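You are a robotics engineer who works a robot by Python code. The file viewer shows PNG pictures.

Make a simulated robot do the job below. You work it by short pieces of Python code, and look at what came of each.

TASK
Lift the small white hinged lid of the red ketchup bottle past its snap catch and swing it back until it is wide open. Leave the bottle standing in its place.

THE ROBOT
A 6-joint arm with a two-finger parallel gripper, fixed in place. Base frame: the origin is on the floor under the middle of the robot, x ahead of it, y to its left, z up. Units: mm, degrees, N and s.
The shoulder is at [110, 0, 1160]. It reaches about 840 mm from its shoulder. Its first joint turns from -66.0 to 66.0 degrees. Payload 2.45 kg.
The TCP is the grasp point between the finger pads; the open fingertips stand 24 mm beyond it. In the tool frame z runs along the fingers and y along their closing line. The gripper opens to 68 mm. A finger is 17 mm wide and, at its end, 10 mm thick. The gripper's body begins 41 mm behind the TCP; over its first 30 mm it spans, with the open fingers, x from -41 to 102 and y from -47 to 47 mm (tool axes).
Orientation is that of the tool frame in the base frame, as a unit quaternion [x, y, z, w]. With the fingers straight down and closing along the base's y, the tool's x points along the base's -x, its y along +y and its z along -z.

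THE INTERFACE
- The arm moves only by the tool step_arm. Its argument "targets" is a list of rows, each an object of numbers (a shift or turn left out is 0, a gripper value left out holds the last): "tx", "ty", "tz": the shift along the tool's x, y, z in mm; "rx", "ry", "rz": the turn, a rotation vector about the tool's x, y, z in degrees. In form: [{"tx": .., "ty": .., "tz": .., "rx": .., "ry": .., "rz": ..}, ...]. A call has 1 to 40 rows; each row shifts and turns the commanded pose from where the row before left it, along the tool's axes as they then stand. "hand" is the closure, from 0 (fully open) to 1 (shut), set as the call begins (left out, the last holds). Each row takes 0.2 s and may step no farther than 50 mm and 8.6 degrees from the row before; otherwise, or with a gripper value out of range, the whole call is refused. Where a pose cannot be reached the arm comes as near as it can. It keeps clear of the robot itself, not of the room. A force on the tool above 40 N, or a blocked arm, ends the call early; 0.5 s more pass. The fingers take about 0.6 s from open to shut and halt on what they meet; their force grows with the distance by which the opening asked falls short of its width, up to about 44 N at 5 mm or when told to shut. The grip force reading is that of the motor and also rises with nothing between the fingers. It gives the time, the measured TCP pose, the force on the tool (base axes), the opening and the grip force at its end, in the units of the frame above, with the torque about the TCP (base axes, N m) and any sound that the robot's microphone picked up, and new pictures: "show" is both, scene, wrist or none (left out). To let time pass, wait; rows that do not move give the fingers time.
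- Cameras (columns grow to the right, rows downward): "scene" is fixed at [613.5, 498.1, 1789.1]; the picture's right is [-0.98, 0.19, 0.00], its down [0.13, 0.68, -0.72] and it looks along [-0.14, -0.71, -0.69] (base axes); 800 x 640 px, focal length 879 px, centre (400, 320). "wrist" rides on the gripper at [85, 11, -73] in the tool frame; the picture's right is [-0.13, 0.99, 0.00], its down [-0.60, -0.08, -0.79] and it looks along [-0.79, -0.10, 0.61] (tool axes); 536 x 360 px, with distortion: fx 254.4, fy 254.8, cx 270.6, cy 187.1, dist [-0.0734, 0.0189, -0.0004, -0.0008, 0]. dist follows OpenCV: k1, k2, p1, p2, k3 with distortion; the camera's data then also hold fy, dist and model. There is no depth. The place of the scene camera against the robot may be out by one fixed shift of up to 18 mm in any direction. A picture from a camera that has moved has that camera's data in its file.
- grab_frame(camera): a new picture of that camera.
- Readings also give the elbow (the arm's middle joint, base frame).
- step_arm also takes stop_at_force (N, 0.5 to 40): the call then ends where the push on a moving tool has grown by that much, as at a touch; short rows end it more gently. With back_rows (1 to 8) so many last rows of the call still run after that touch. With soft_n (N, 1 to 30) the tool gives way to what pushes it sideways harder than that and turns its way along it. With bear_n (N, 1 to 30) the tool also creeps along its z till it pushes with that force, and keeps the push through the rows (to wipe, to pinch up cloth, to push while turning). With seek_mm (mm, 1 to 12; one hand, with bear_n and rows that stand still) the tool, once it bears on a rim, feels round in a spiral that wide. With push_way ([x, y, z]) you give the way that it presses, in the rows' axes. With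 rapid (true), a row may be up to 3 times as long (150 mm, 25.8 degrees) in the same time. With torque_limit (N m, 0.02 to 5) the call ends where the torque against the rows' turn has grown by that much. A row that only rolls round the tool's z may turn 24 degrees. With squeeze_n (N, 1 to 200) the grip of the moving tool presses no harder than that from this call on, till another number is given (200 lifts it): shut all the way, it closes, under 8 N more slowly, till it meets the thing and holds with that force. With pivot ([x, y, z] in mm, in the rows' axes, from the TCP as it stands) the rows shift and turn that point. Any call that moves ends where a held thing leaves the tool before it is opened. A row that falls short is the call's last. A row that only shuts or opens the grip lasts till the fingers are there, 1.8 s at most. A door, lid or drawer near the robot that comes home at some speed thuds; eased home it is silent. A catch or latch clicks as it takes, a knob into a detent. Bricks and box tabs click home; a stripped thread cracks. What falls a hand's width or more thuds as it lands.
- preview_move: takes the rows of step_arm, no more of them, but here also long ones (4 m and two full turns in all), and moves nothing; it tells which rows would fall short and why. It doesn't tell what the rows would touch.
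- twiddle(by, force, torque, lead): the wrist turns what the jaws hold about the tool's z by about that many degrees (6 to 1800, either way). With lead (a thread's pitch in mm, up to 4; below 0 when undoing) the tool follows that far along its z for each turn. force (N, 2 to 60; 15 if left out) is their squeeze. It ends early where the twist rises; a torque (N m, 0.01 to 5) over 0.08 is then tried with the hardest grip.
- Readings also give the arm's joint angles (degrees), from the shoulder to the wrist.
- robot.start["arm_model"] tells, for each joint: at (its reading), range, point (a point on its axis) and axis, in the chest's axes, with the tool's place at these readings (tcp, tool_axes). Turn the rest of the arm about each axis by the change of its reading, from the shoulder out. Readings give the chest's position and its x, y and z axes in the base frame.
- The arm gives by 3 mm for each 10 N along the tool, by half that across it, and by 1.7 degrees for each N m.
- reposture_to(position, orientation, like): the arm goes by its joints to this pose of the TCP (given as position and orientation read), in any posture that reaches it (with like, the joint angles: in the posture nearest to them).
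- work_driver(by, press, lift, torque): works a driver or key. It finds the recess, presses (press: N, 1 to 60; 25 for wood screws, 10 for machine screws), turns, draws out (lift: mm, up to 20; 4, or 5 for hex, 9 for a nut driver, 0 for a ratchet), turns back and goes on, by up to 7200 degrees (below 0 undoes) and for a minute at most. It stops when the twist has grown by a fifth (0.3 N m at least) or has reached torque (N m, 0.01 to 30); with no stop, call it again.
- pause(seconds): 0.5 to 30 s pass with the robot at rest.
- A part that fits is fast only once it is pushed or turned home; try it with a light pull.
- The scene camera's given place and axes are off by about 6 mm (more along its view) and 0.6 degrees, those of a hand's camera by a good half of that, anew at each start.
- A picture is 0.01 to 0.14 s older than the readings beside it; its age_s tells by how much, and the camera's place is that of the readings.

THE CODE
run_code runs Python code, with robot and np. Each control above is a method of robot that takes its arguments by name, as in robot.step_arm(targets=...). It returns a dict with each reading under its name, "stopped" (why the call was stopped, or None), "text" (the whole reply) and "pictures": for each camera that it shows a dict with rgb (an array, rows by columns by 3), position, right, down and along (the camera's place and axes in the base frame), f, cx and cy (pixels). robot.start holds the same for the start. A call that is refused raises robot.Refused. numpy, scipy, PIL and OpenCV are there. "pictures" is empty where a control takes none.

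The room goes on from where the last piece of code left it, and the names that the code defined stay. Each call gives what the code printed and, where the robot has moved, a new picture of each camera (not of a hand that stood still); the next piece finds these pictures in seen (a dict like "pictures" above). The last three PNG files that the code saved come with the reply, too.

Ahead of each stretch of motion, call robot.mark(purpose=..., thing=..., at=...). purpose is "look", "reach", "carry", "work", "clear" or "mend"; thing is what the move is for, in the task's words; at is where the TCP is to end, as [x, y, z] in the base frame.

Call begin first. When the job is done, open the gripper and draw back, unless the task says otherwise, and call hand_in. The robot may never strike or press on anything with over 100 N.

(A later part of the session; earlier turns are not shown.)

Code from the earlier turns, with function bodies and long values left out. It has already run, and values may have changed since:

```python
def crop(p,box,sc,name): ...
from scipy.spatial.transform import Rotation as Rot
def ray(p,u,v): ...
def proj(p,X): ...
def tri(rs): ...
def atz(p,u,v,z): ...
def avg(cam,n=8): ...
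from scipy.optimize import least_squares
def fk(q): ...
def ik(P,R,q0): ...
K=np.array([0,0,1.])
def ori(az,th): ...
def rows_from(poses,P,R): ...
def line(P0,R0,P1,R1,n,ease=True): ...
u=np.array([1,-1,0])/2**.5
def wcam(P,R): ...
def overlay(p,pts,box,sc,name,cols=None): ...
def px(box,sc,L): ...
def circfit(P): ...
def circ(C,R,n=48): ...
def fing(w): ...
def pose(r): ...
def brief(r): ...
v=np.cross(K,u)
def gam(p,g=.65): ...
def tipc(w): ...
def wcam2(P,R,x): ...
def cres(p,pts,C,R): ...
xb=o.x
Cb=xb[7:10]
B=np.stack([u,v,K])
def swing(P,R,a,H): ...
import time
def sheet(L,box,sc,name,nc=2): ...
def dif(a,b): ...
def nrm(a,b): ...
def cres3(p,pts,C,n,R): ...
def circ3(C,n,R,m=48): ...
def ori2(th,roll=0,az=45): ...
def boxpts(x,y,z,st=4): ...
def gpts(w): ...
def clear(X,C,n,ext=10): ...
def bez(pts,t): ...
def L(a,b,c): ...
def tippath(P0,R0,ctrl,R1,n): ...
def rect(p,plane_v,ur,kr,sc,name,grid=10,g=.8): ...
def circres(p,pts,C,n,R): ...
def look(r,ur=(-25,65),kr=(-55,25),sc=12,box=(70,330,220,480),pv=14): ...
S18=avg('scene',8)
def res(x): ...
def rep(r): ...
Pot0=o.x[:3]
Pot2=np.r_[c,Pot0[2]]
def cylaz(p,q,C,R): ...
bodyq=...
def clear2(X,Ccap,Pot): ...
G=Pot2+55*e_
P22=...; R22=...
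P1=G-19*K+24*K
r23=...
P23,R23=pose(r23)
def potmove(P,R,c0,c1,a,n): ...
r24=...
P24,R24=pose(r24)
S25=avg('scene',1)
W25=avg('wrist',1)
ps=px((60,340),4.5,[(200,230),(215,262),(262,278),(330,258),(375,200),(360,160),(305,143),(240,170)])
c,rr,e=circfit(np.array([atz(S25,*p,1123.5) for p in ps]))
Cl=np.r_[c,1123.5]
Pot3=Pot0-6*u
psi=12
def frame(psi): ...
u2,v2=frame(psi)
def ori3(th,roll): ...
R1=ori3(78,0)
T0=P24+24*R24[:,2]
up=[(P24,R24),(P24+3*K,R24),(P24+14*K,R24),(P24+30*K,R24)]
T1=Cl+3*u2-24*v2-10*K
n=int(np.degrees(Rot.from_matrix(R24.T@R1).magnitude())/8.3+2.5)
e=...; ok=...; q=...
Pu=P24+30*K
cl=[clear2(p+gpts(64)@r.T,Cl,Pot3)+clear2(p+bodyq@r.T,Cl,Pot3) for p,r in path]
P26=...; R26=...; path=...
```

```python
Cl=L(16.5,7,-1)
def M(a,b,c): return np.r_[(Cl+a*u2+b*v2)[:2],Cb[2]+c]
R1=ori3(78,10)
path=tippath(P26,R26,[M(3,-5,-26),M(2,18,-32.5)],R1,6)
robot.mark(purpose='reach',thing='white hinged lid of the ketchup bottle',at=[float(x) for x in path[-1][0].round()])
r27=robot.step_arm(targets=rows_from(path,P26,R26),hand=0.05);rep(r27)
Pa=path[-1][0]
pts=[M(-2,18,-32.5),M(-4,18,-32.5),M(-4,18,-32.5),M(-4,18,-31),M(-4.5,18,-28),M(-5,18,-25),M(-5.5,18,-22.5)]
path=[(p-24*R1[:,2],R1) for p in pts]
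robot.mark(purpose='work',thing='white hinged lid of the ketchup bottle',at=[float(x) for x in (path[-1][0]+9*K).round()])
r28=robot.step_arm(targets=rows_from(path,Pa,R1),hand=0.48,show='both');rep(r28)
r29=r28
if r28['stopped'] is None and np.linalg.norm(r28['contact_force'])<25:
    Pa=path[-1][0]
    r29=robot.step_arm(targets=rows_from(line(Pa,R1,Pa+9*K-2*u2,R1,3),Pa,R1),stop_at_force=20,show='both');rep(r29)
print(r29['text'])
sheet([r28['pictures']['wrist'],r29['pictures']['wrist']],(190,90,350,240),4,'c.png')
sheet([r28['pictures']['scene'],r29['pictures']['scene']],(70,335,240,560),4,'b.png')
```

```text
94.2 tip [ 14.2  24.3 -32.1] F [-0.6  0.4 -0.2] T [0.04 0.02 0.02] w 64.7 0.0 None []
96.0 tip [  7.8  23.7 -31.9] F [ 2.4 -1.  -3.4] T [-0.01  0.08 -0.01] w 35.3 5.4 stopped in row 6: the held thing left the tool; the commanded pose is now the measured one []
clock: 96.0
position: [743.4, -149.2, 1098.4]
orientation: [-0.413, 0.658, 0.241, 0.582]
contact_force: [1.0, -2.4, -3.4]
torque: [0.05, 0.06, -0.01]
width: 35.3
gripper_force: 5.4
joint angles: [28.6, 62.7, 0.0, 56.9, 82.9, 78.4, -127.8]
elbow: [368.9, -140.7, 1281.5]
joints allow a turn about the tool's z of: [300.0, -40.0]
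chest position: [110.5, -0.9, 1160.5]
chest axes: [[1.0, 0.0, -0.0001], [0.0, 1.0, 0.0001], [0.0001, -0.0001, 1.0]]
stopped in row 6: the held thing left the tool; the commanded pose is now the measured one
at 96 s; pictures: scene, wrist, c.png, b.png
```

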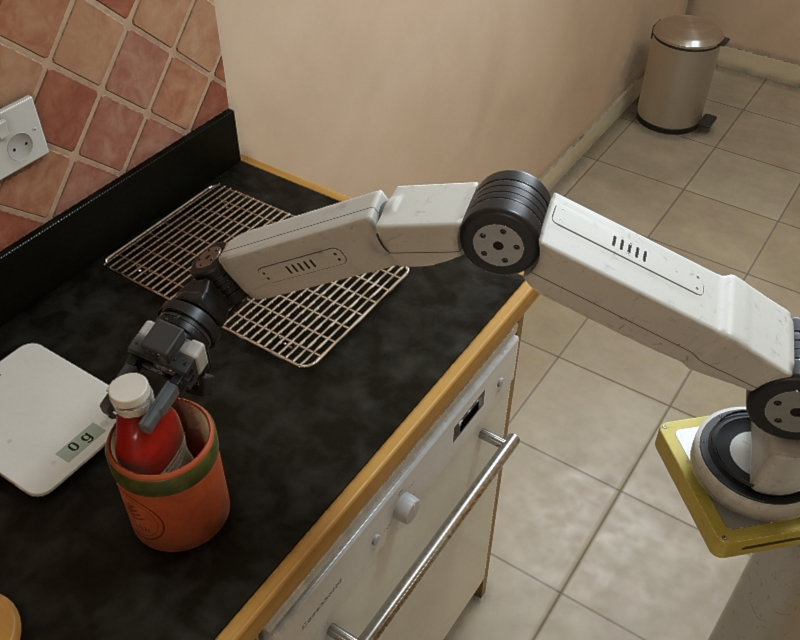

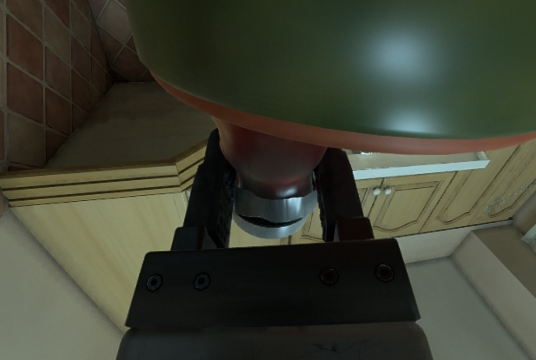

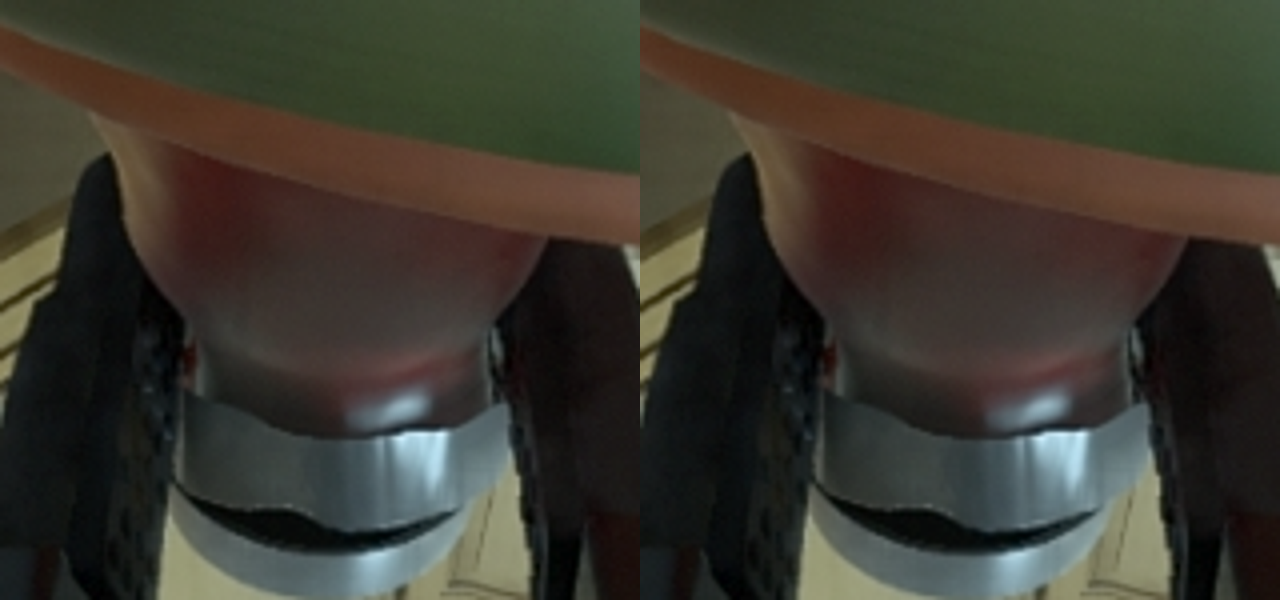

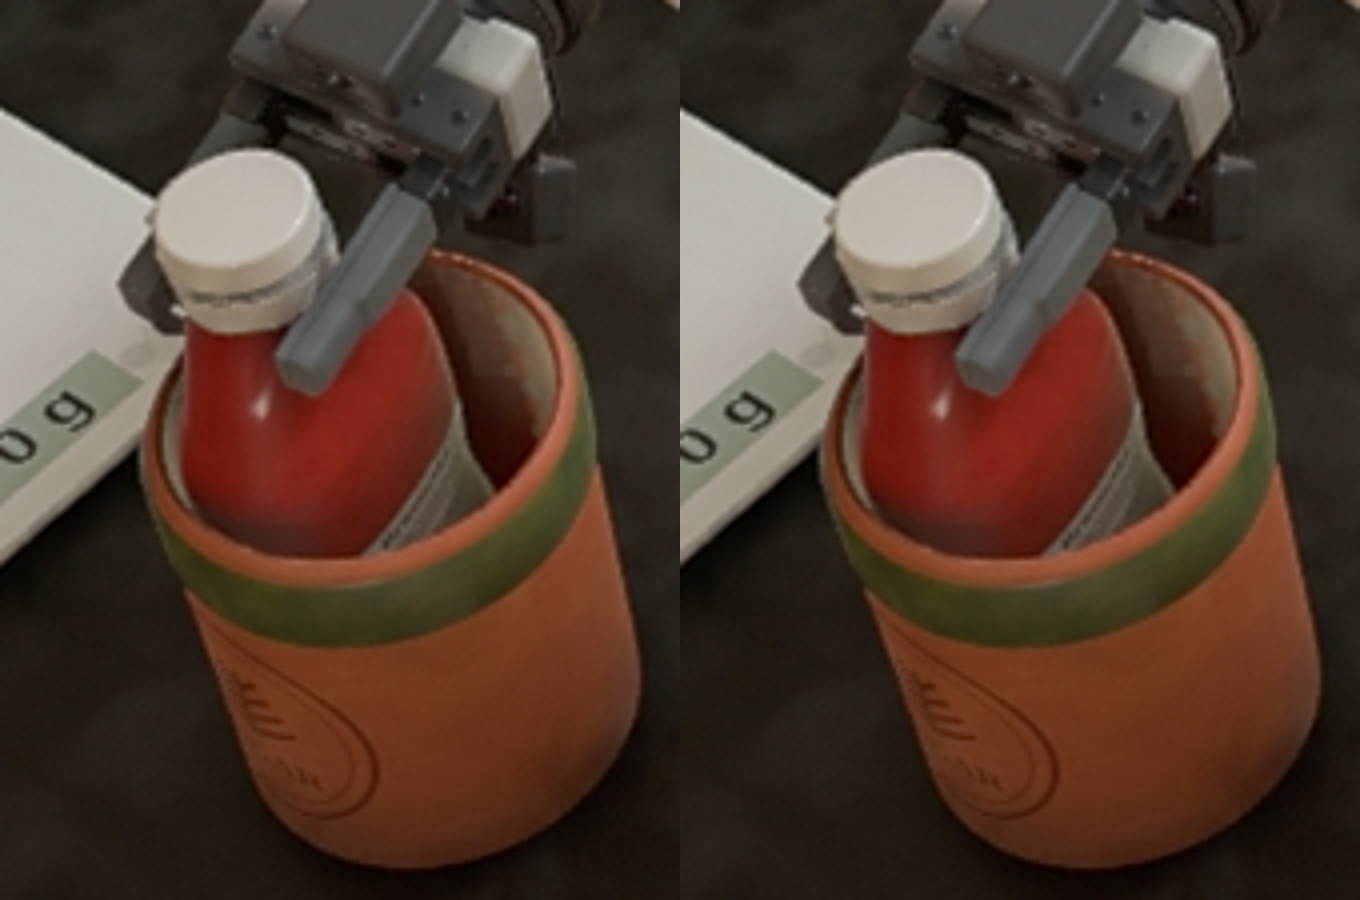

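```python
def tipk(r): P,R=pose(r);return (P+24*R[:,2]-Cb)[2]
r=r28;logs=[]
robot.mark(purpose='work',thing='white hinged lid of the ketchup bottle',at=[float(x) for x in (M(-8,18,-13)-24*R1[:,2]).round()])
for tgt in (M(-6,18,-22),M(-8,18,-13)):
    for k in range(3):
        P,R=pose(r)
        r=robot.step_arm(targets=rows_from(line(P,R,tgt-24*R1[:,2],R1,2),P,R),stop_at_force=20,show='both');rep(r)
        if r['stopped'] is None or 'left' not in r['stopped'] or tipk(r)>(tgt-Cb)[2]-2: break
    logs.append(r)
    if r['stopped'] and 'left' not in r['stopped']: break
r29=r;print(r['text'])
sheet([logs[0]['pictures']['wrist'],r['pictures']['wrist']],(190,100,350,260),4,'c.png')
sheet([logs[0]['pictures']['scene'],r['pictures']['scene']],(70,335,240,560),4,'b.png')
```

```text
97.1 tip [  7.2  23.6 -22.3] F [ 1.7  0.6 -9.6] T [-0.04 -0.06  0.  ] w 35.3 6.0 None []
97.9 tip [  4.9  23.8 -13.4] F [ 3.7 -0.6 -9.6] T [-0.01 -0.02  0.06] w 35.6 6.6 None ['heard: click']
clock: 97.9
position: [741.5, -147.1, 1116.9]
orientation: [-0.418, 0.654, 0.239, 0.584]
contact_force: [2.2, -3.0, -9.6]
torque: [-0.02, -0.01, 0.06]
width: 35.6
gripper_force: 6.6
joint angles: [28.6, 60.4, 0.0, 58.0, 82.5, 78.7, -127.3]
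elbow: [363.7, -137.5, 1290.3]
joints allow a turn about the tool's z of: [300.0, -40.0]
chest position: [110.6, -0.9, 1160.5]
chest axes: [[1.0, 0.0, -0.0002], [0.0, 1.0, 0.0001], [0.0002, -0.0001, 1.0]]
heard: click
at 98 s; pictures: scene, wrist, c.png, b.png
```

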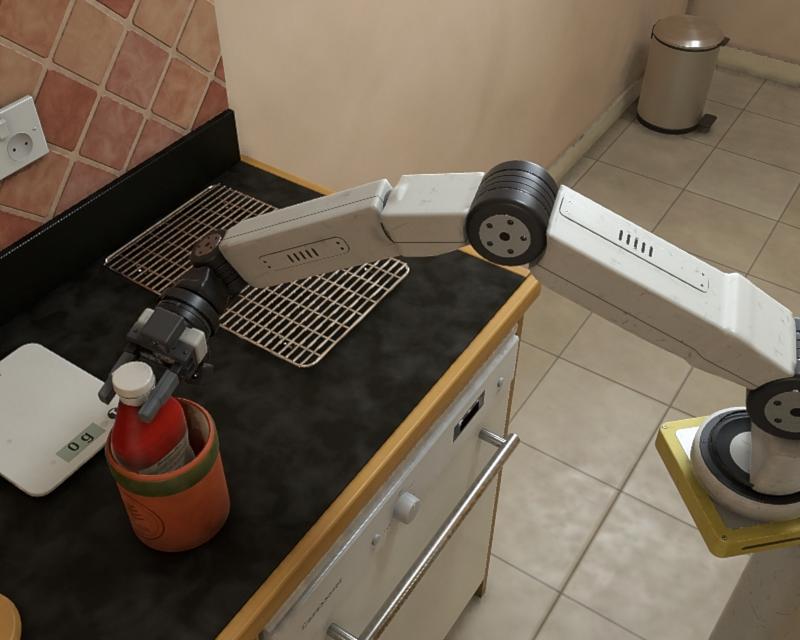

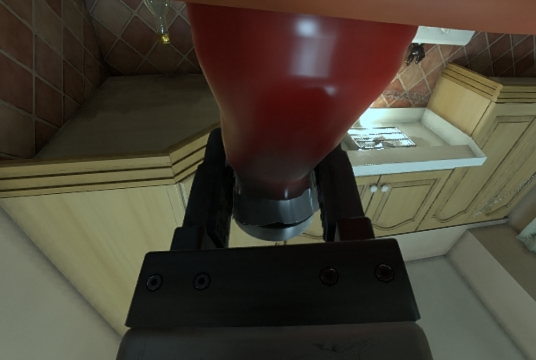

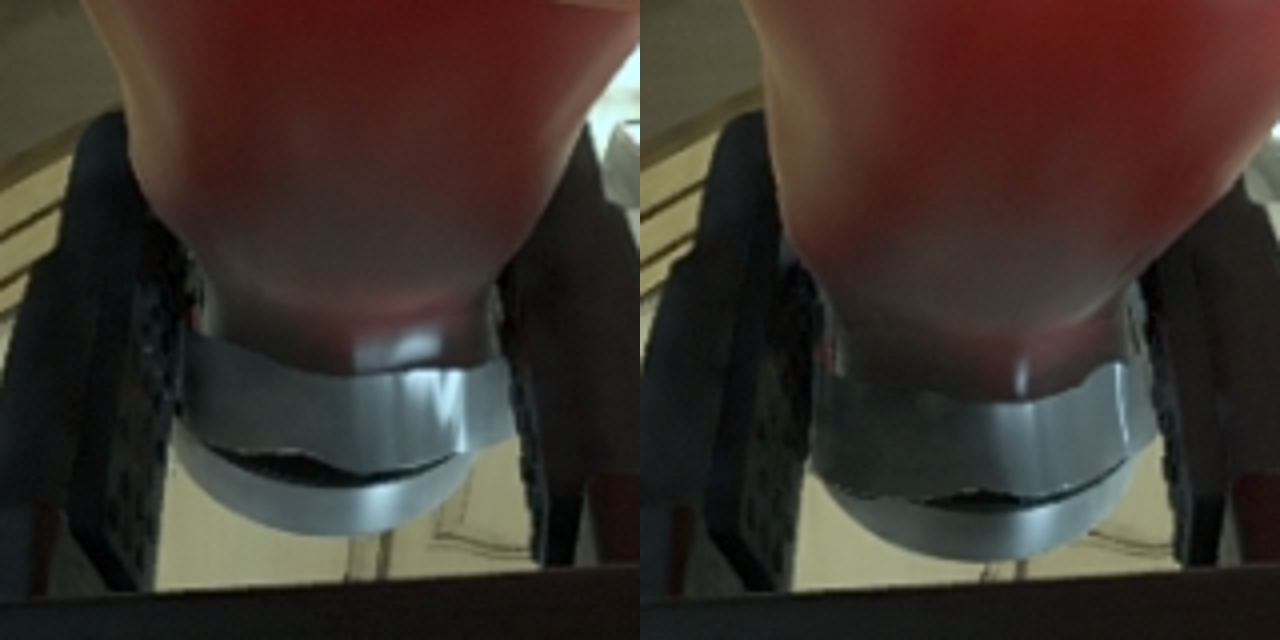

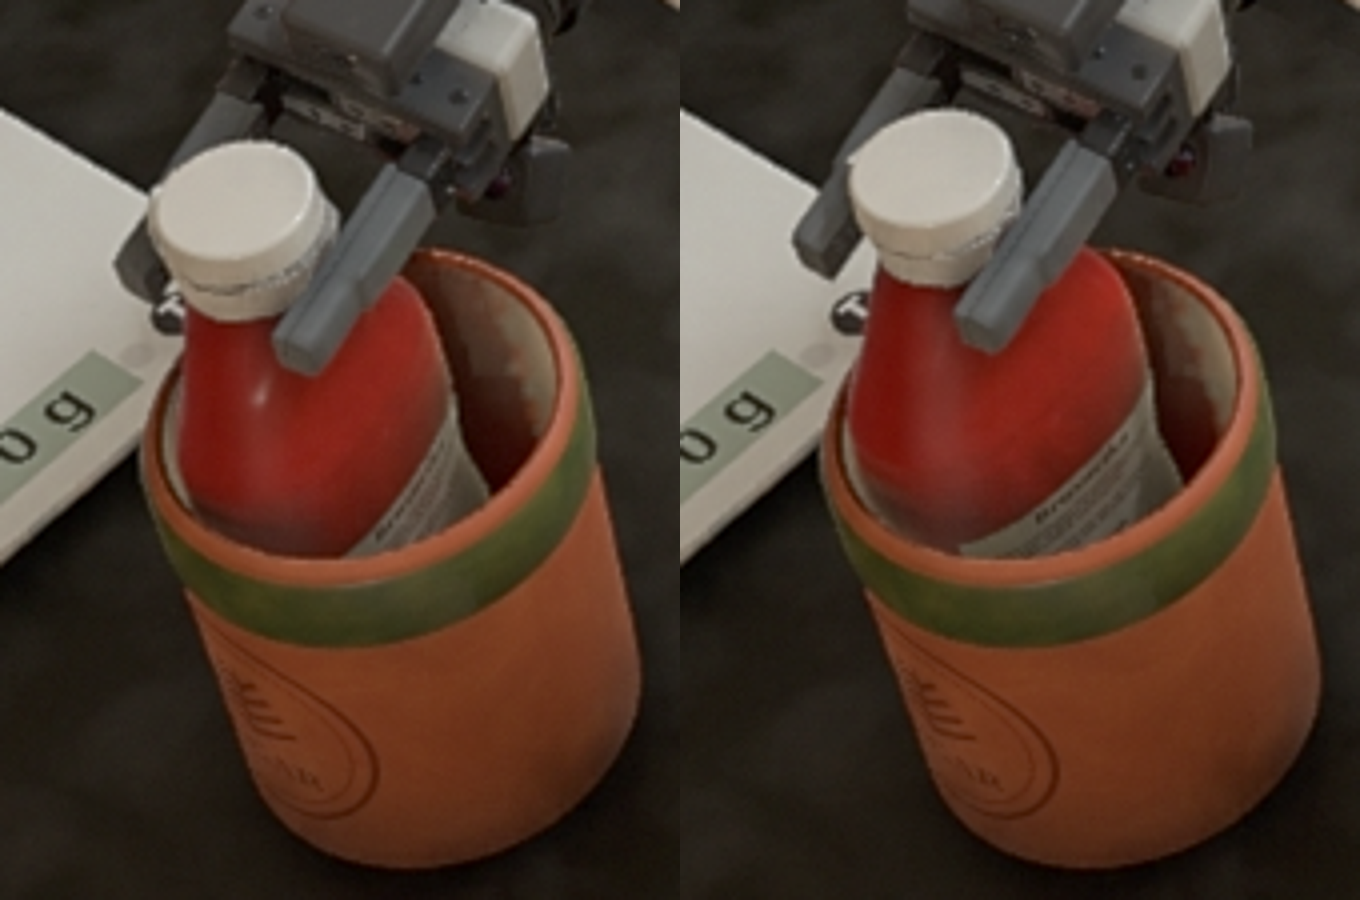

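```python
P29,R29=pose(r29)
W=avg('wrist',2);S29=avg('scene',2);S29['position']=S18['position']
w29=wcam2(P29,R29,xb[:6]);w29['rgb']=W['rgb']
rect(w29,6,(-40,55),(-40,45),11,'a.png',g=.5)
crop(gam(S29,.8),(90,345,190,445),10,'b.png')
crop(gam(S29,.8),(70,335,240,560),4,'c.png')
```

```text
at 101 s; pictures: a.png, b.png, c.png
```

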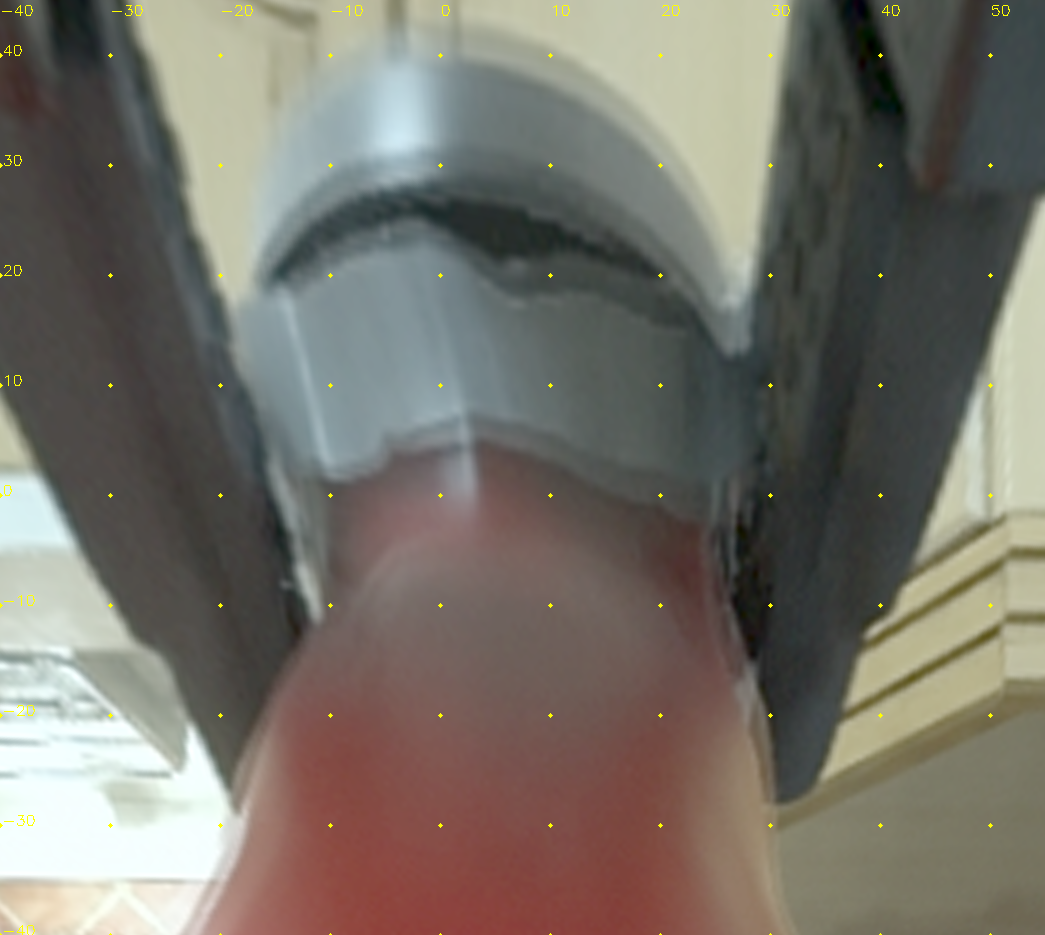

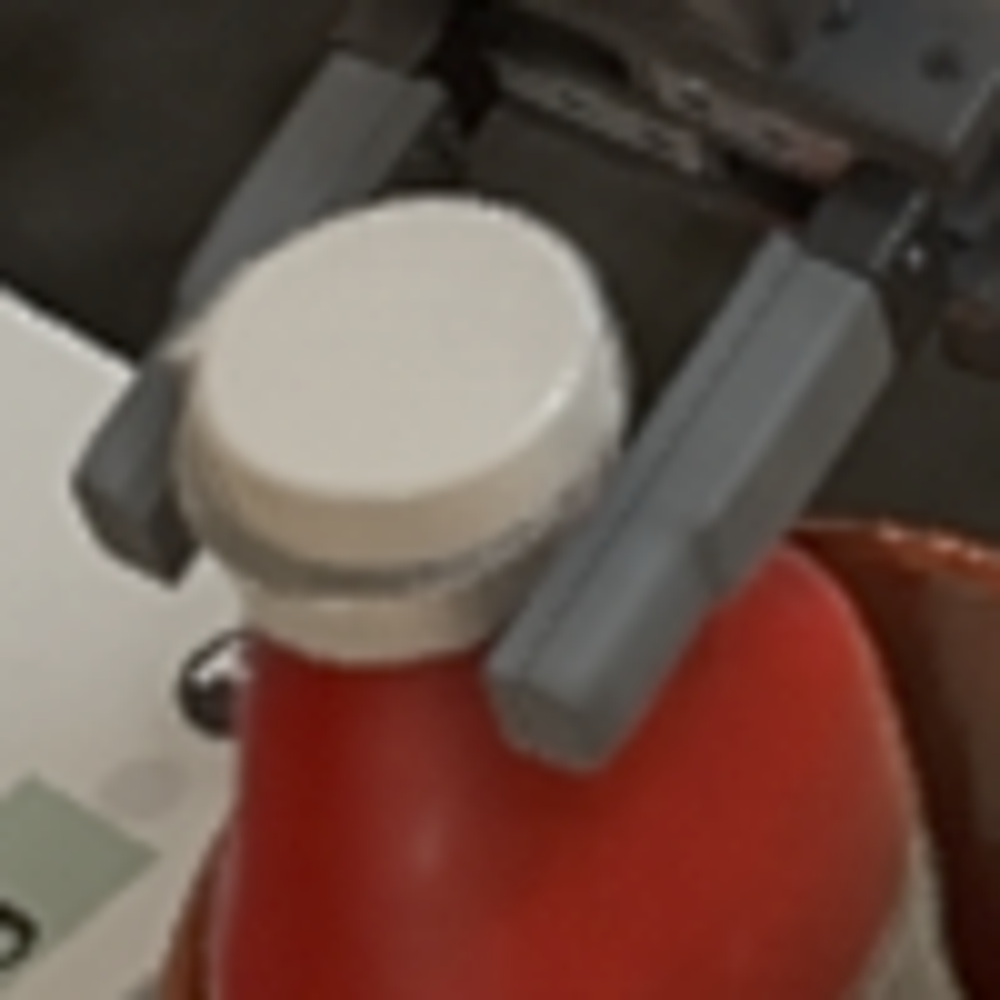

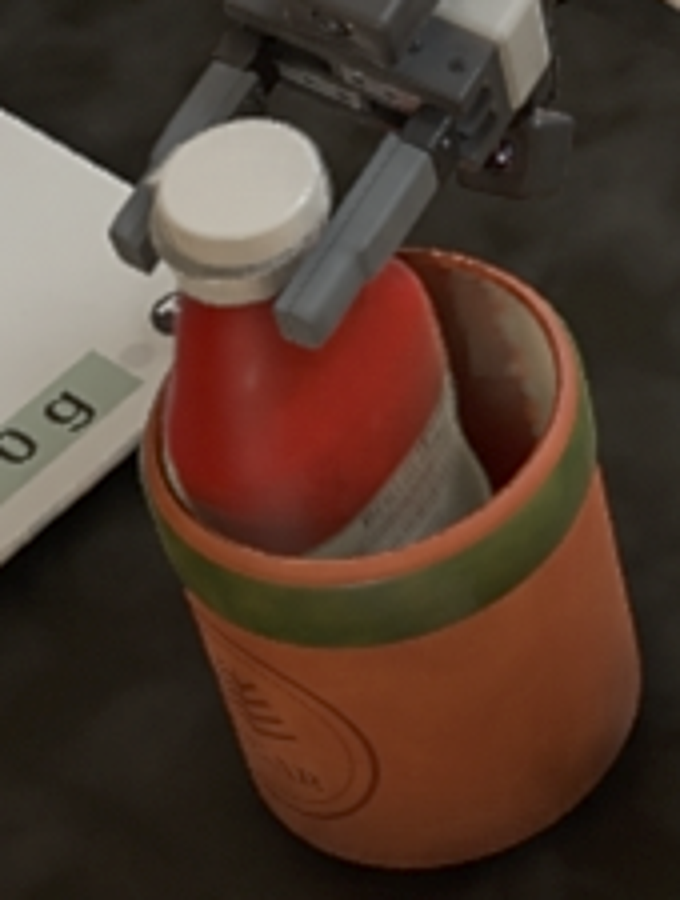

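```python
ydir=R29[:,1]*np.sign(R29[:,1]@u2)
P1=P29-3.5*ydir+3*v2
robot.mark(purpose='work',thing='white hinged lid of the ketchup bottle',at=[float(x) for x in P1.round()])
r30=robot.step_arm(targets=rows_from([(P1,R29)],P29,R29)+[{},{}],hand=0.40,show='both');rep(r30)
P30,R30=pose(r30)
def show(r,pv=8):
    P,R=pose(r);w=wcam2(P,R,xb[:6]);w['rgb']=r['pictures']['wrist']['rgb'];S=dict(r['pictures']['scene']);S['position']=S18['position']
    rect(w,pv,(-55,55),(-45,50),9,'a.png',g=.55);crop(gam(S,.8),(85,335,205,455),8,'b.png');return w,S
w30,S30=show(r30)
```

```text
102.6 tip [  0.7  24.5 -14.8] F [ 1.8  0.4 -2.1] T [-0.06  0.08 -0.01] w 40.9 0.8 None []
at 103 s; pictures: scene, wrist, a.png, b.png
```

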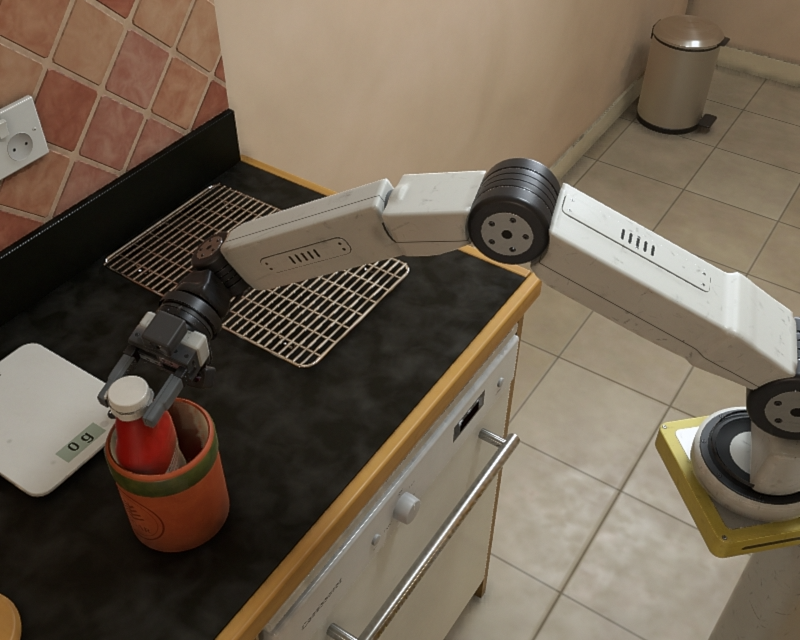

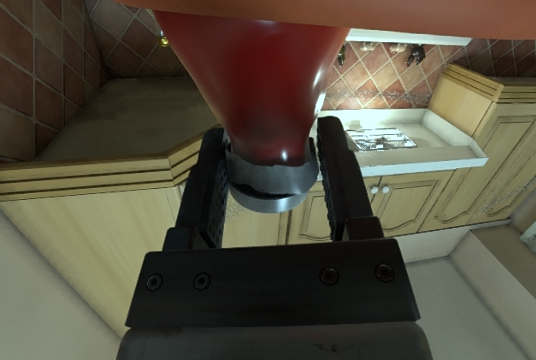

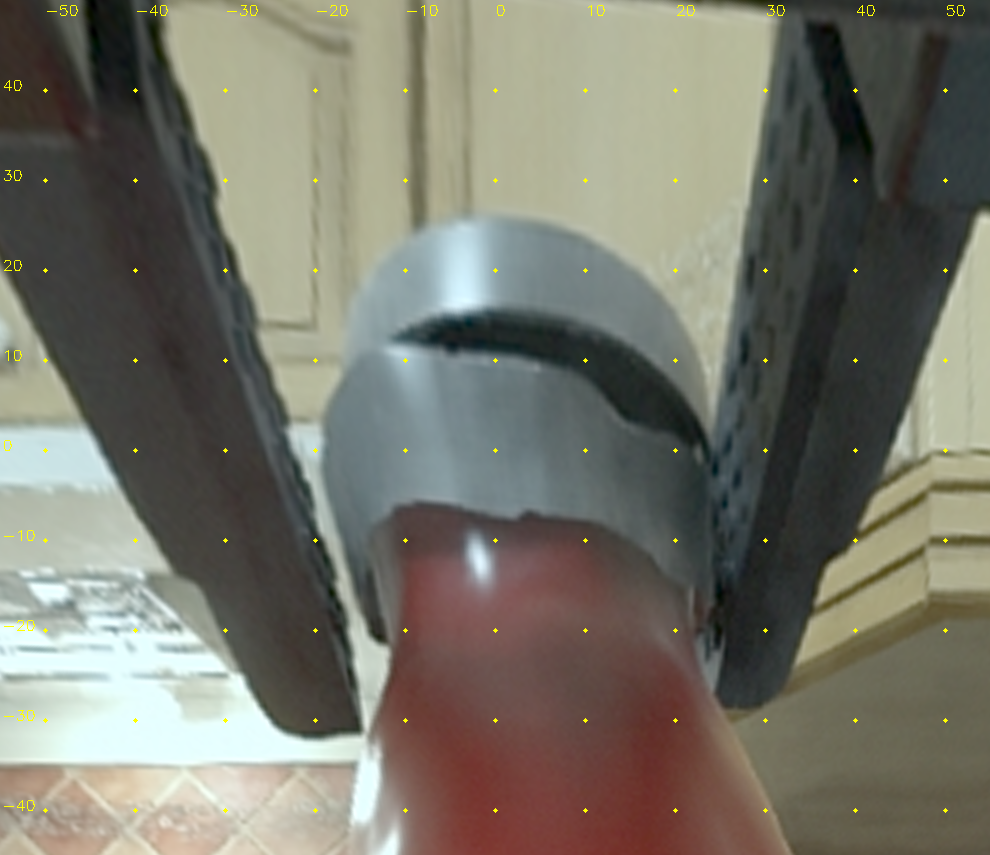

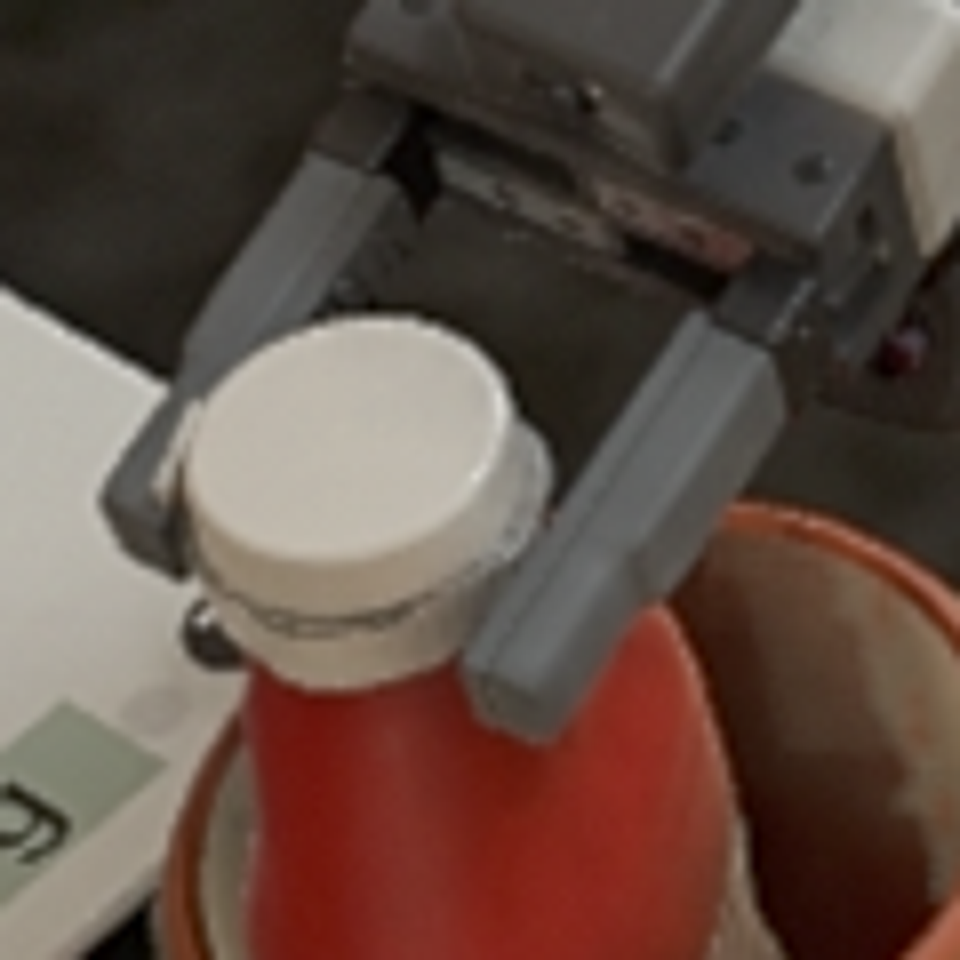

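```python
P1=P30+10*K-7*u2+2*v2
robot.mark(purpose='work',thing='white hinged lid of the ketchup bottle',at=[float(x) for x in P1.round()])
path=[(P30-3*u2+1*K+1*v2,R30),(P30-5*u2+5*K+2*v2,R30),(P1,R30)]
r31=robot.step_arm(targets=rows_from(path,P30,R30),show='both');rep(r31)
P31,R31=pose(r31)
w31,S31=show(r31)
```

```text
104.2 tip [-5.7 25.2  0.3] F [ 1.3 -2.   1.3] T [ 0.01 -0.13  0.02] w 39.4 3.6 None ['heard: click, click']
at 104 s; pictures: scene, wrist, a.png, b.png
```

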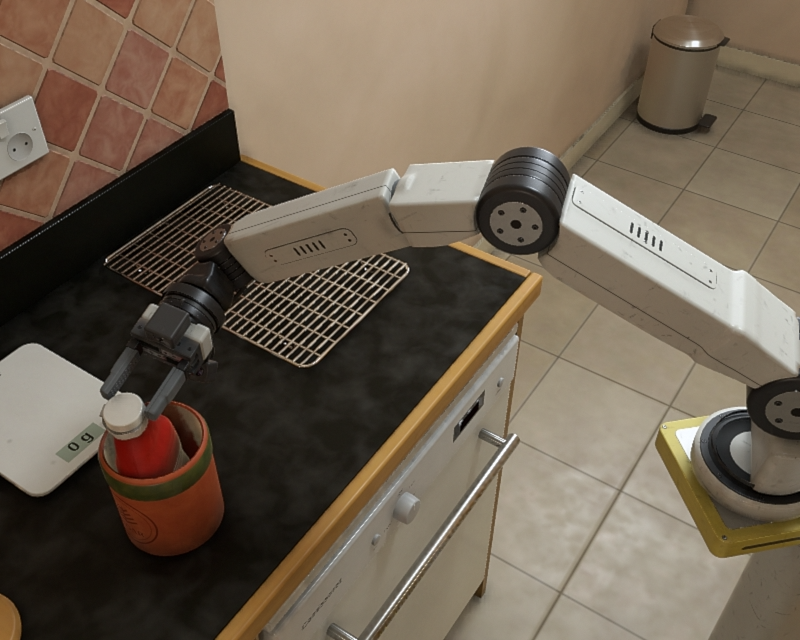

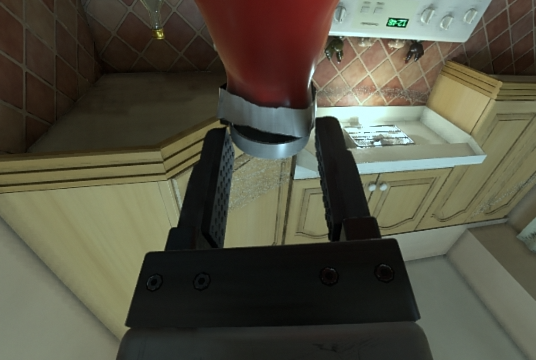

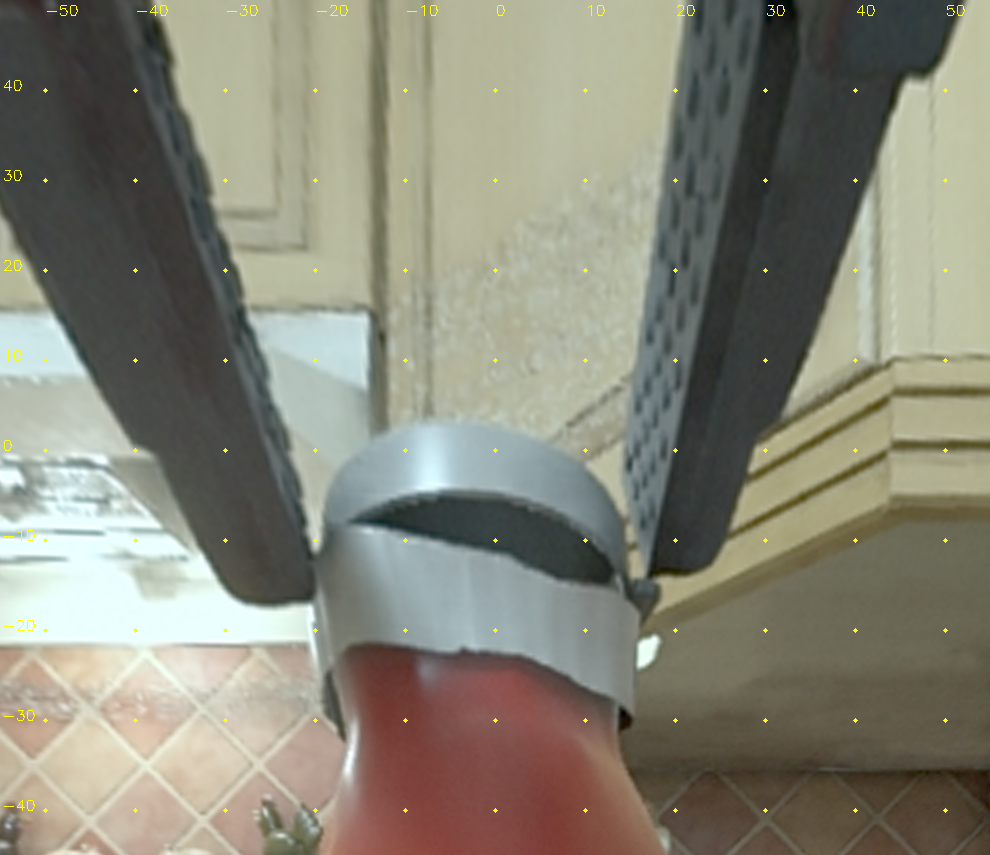

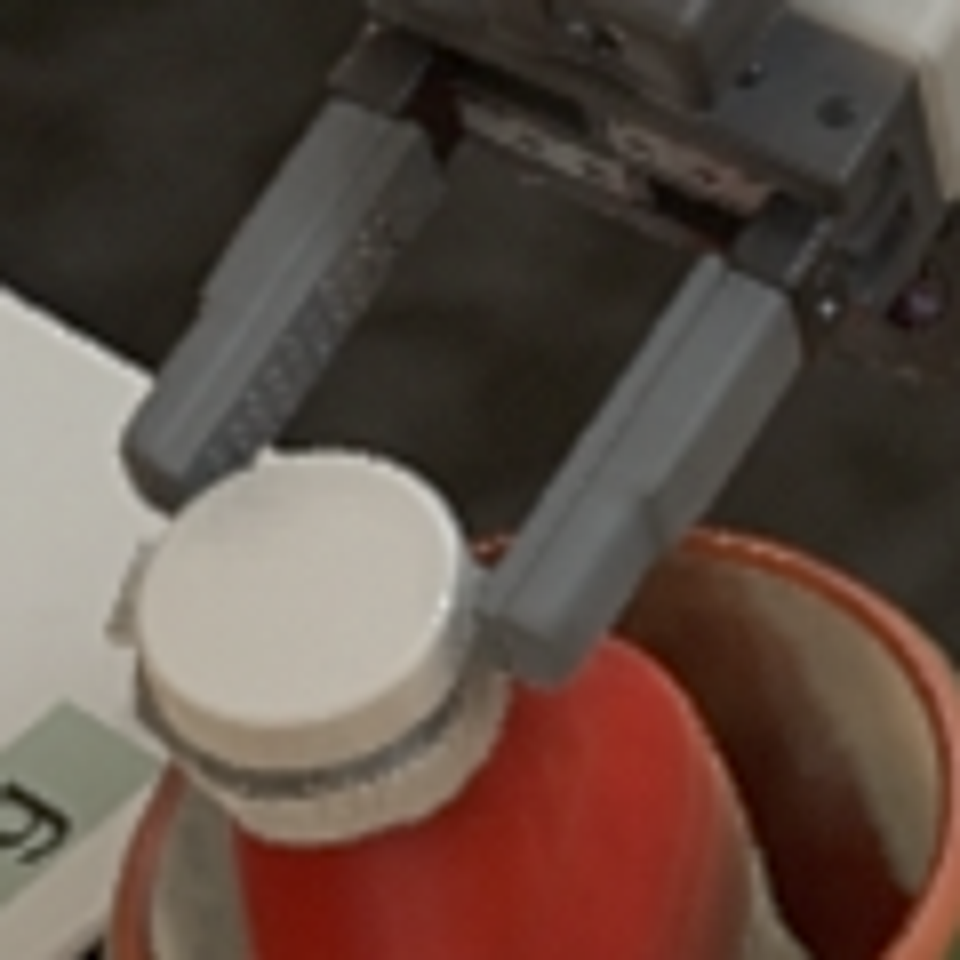

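```python
robot.mark(purpose='mend',thing='white hinged lid of the ketchup bottle',at=[float(x) for x in P31.round()])
r32=robot.step_arm(targets=[{},{}],hand=0.1);rep(r32);P32,R32=pose(r32)
time.sleep(3)
W=avg('wrist',4);S32=avg('scene',4);S32['position']=S18['position']
w32=wcam2(P32,R32,xb[:6]);w32['rgb']=W['rgb']
crop(gam(w32,.7),(180,50,340,180),8,'a.png')
crop(S32,(80,370,160,450),12,'b.png')
crop(gam(S32,.8),(70,360,250,570),5,'c.png')
```

```text
105.4 tip [-6.3 25.4  1. ] F [ 0.3 -0.8  2.2] T [ 0.17 -0.07 -0.03] w 61.4 0.1 None []
at 109 s; pictures: scene, wrist, a.png, b.png, c.png
```

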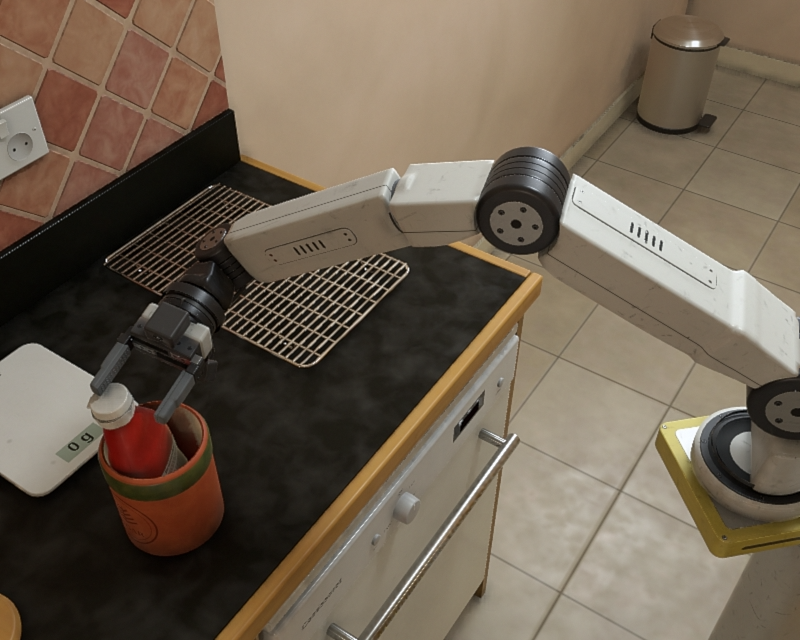

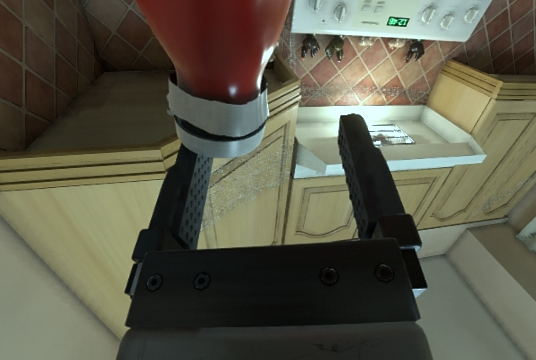

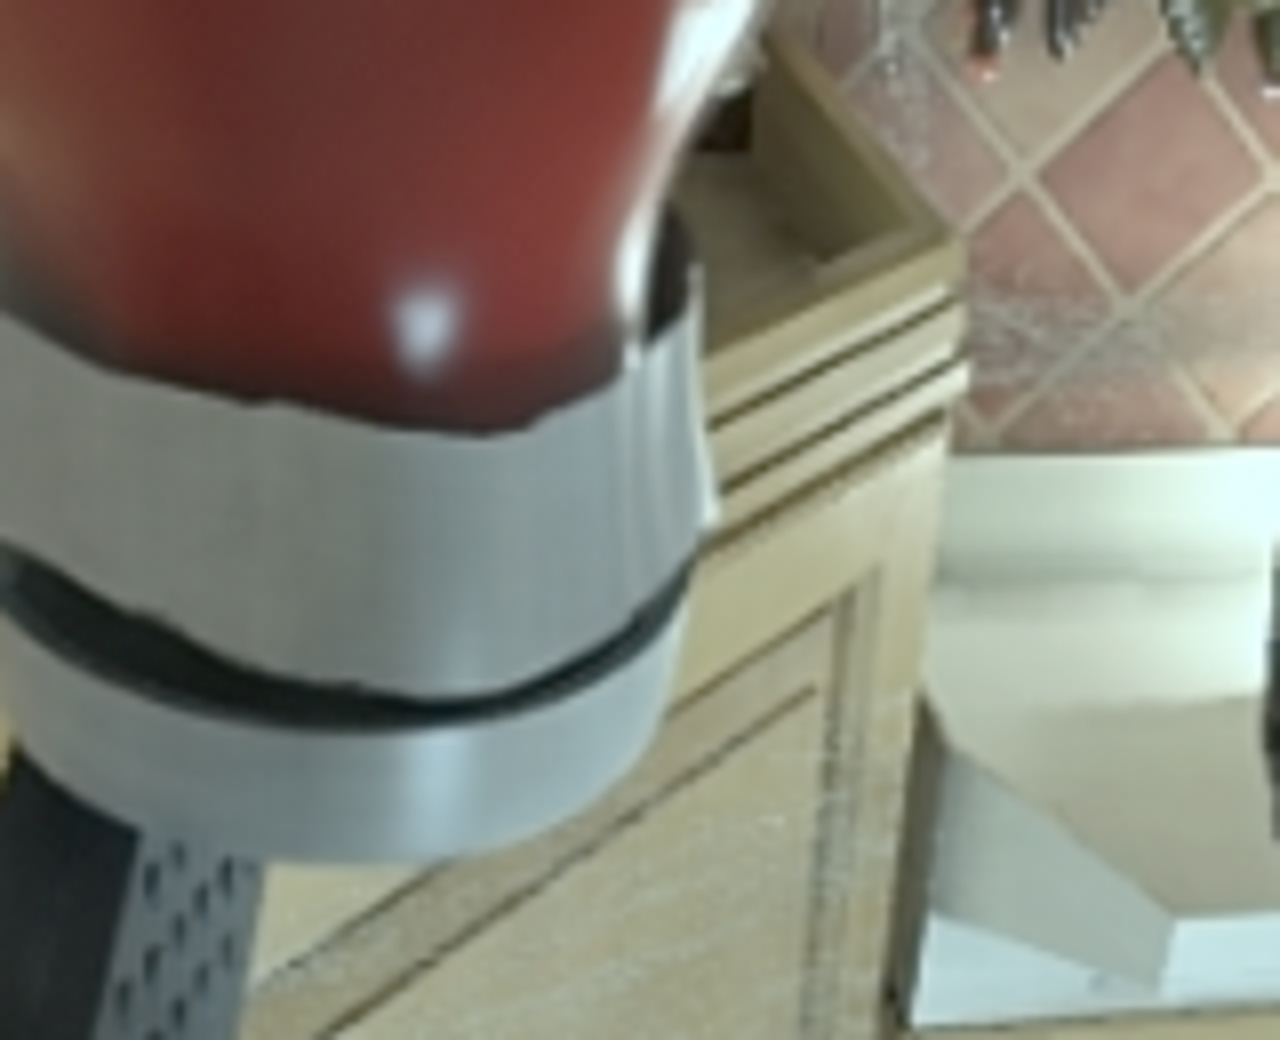

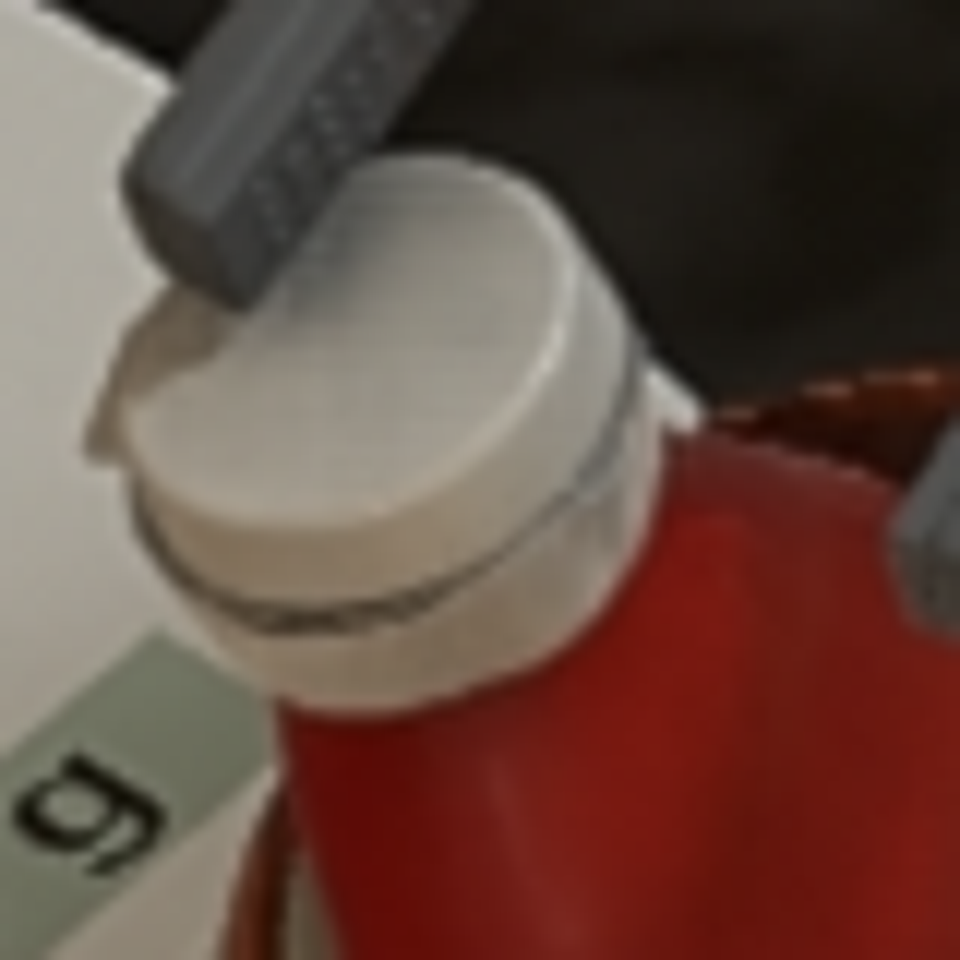

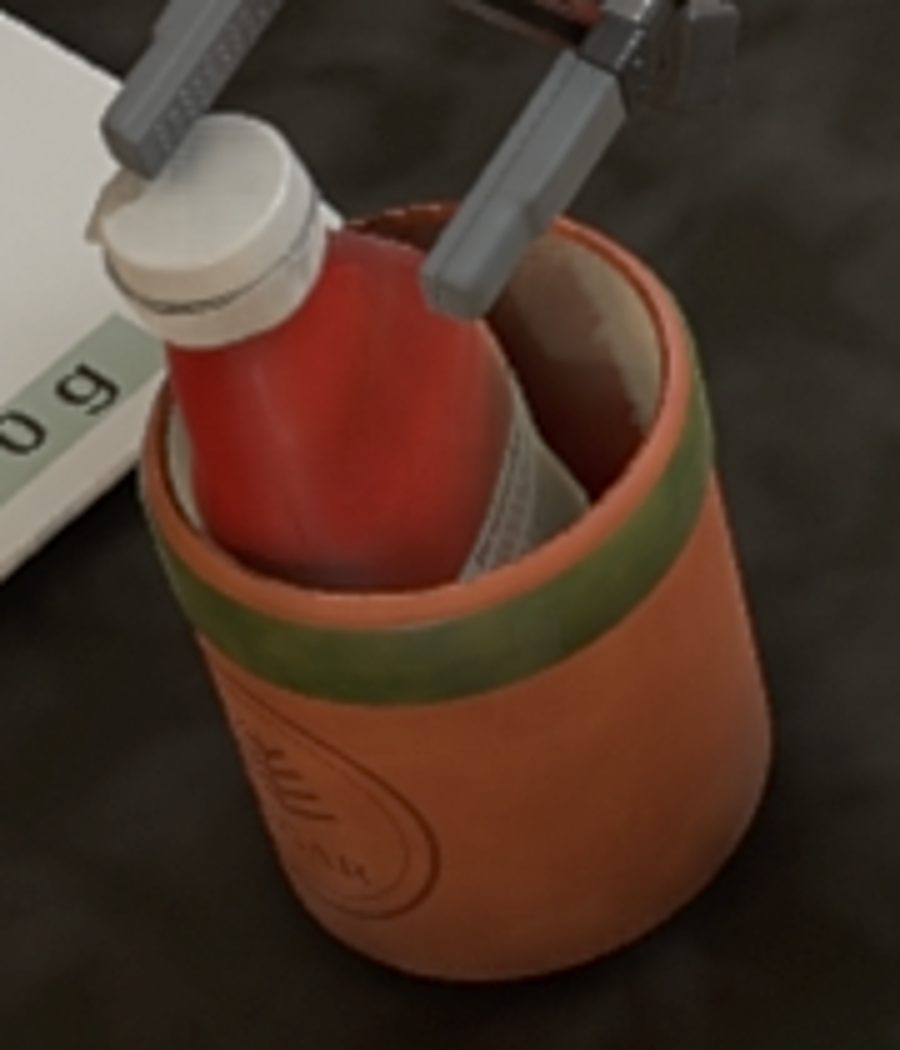

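```python
ps=px((80,370),12,[(125,420),(170,500),(290,530),(420,500),(530,400),(567,270),(520,180),(420,152)])
pwt=px((180,50),8,[(20,745),(130,830),(300,862),(450,858),(600,790),(660,725)])
pwb=px((180,50),8,[(0,610),(100,680),(250,725),(400,735),(550,710),(660,630)])
def res(x):
    n=nrm(*x[3:5]);return np.r_[cres3(S32,ps,x[:3],n,20),2*circres(w32,pwt,x[:3],n,20),2*circres(w32,pwb,x[:3]-9.9*n,n,20)]
o=least_squares(res,np.r_[L(17,23,-3),.1,.1]);print(B@(o.x[:3]-Cb),np.degrees(np.arctan(o.x[3:5])),o.fun.round(1))
Cl=o.x[:3];nl=nrm(*o.x[3:5])
a,d=ray(S32,*px((80,370),12,[(84,445)])[0]);X=a+d*((Cl-5.4*nl-a)@nl)/(d@nl)-(Cl-5.4*nl);print(B@X,np.degrees(np.arctan2(X@v,X@u))-17)
rim=px((70,360),5,[(141,460),(695,370),(500,203),(370,630),(570,545),(630,255),(200,575)])
c,rr,e=circfit(np.array([atz(S32,*p,Pot0[2]) for p in rim]));Pot3=np.r_[c,Pot0[2]];print(B@(Pot3-Pot0),rr)
for psi in (10,15,20,25):
    u2,v2=frame(psi);R1=ori3(78,0);T=Cl-23*nl+20*R1[:,2]
    print(psi,ik(T-24*R1[:,2],R1,r32['joint angles']))
```

```text
[18.32863942 26.69856267 -2.69193778] [ 4.66251555 10.49754157] [-0.6 -0.9 -1.1  0.1 -0.3 -0.7 -0.3 -0.2  0.3  0.1  1.6  1.   0.9  0.5  0.8  0.5  0.1  0.3  1.   0.4]
[18.73443493 16.6519794  -4.61343509] 24.632084317924523
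[-4.37751752  5.75907987  0.        ] 57.600906285990206
10 (array([  27.06440449,   65.04956687,    0.        ,   51.96661109,   82.711234  ,   77.59399448, -115.38861209]), np.float64(1.1001502105928043e-12))
15 (array([  27.19653628,   69.27900443,    0.        ,   43.7697284 ,   79.97995936,   82.78949304, -112.1219604 ]), np.float64(2.9810653667905754e-09))
20 (array([  27.20357758,   74.92136411,    0.        ,   32.84911868,   77.90163978,   88.41069371, -107.83431638]), np.float64(7.203382998726606e-12))
25 (array([ 27.10332782,  86.78421109,   0.        ,   9.94848902,  77.21577653,  95.17440949, -98.09475193]), np.float64(1.6677221401283122))
at 109 s; pictures: none, as the robot has not moved
```

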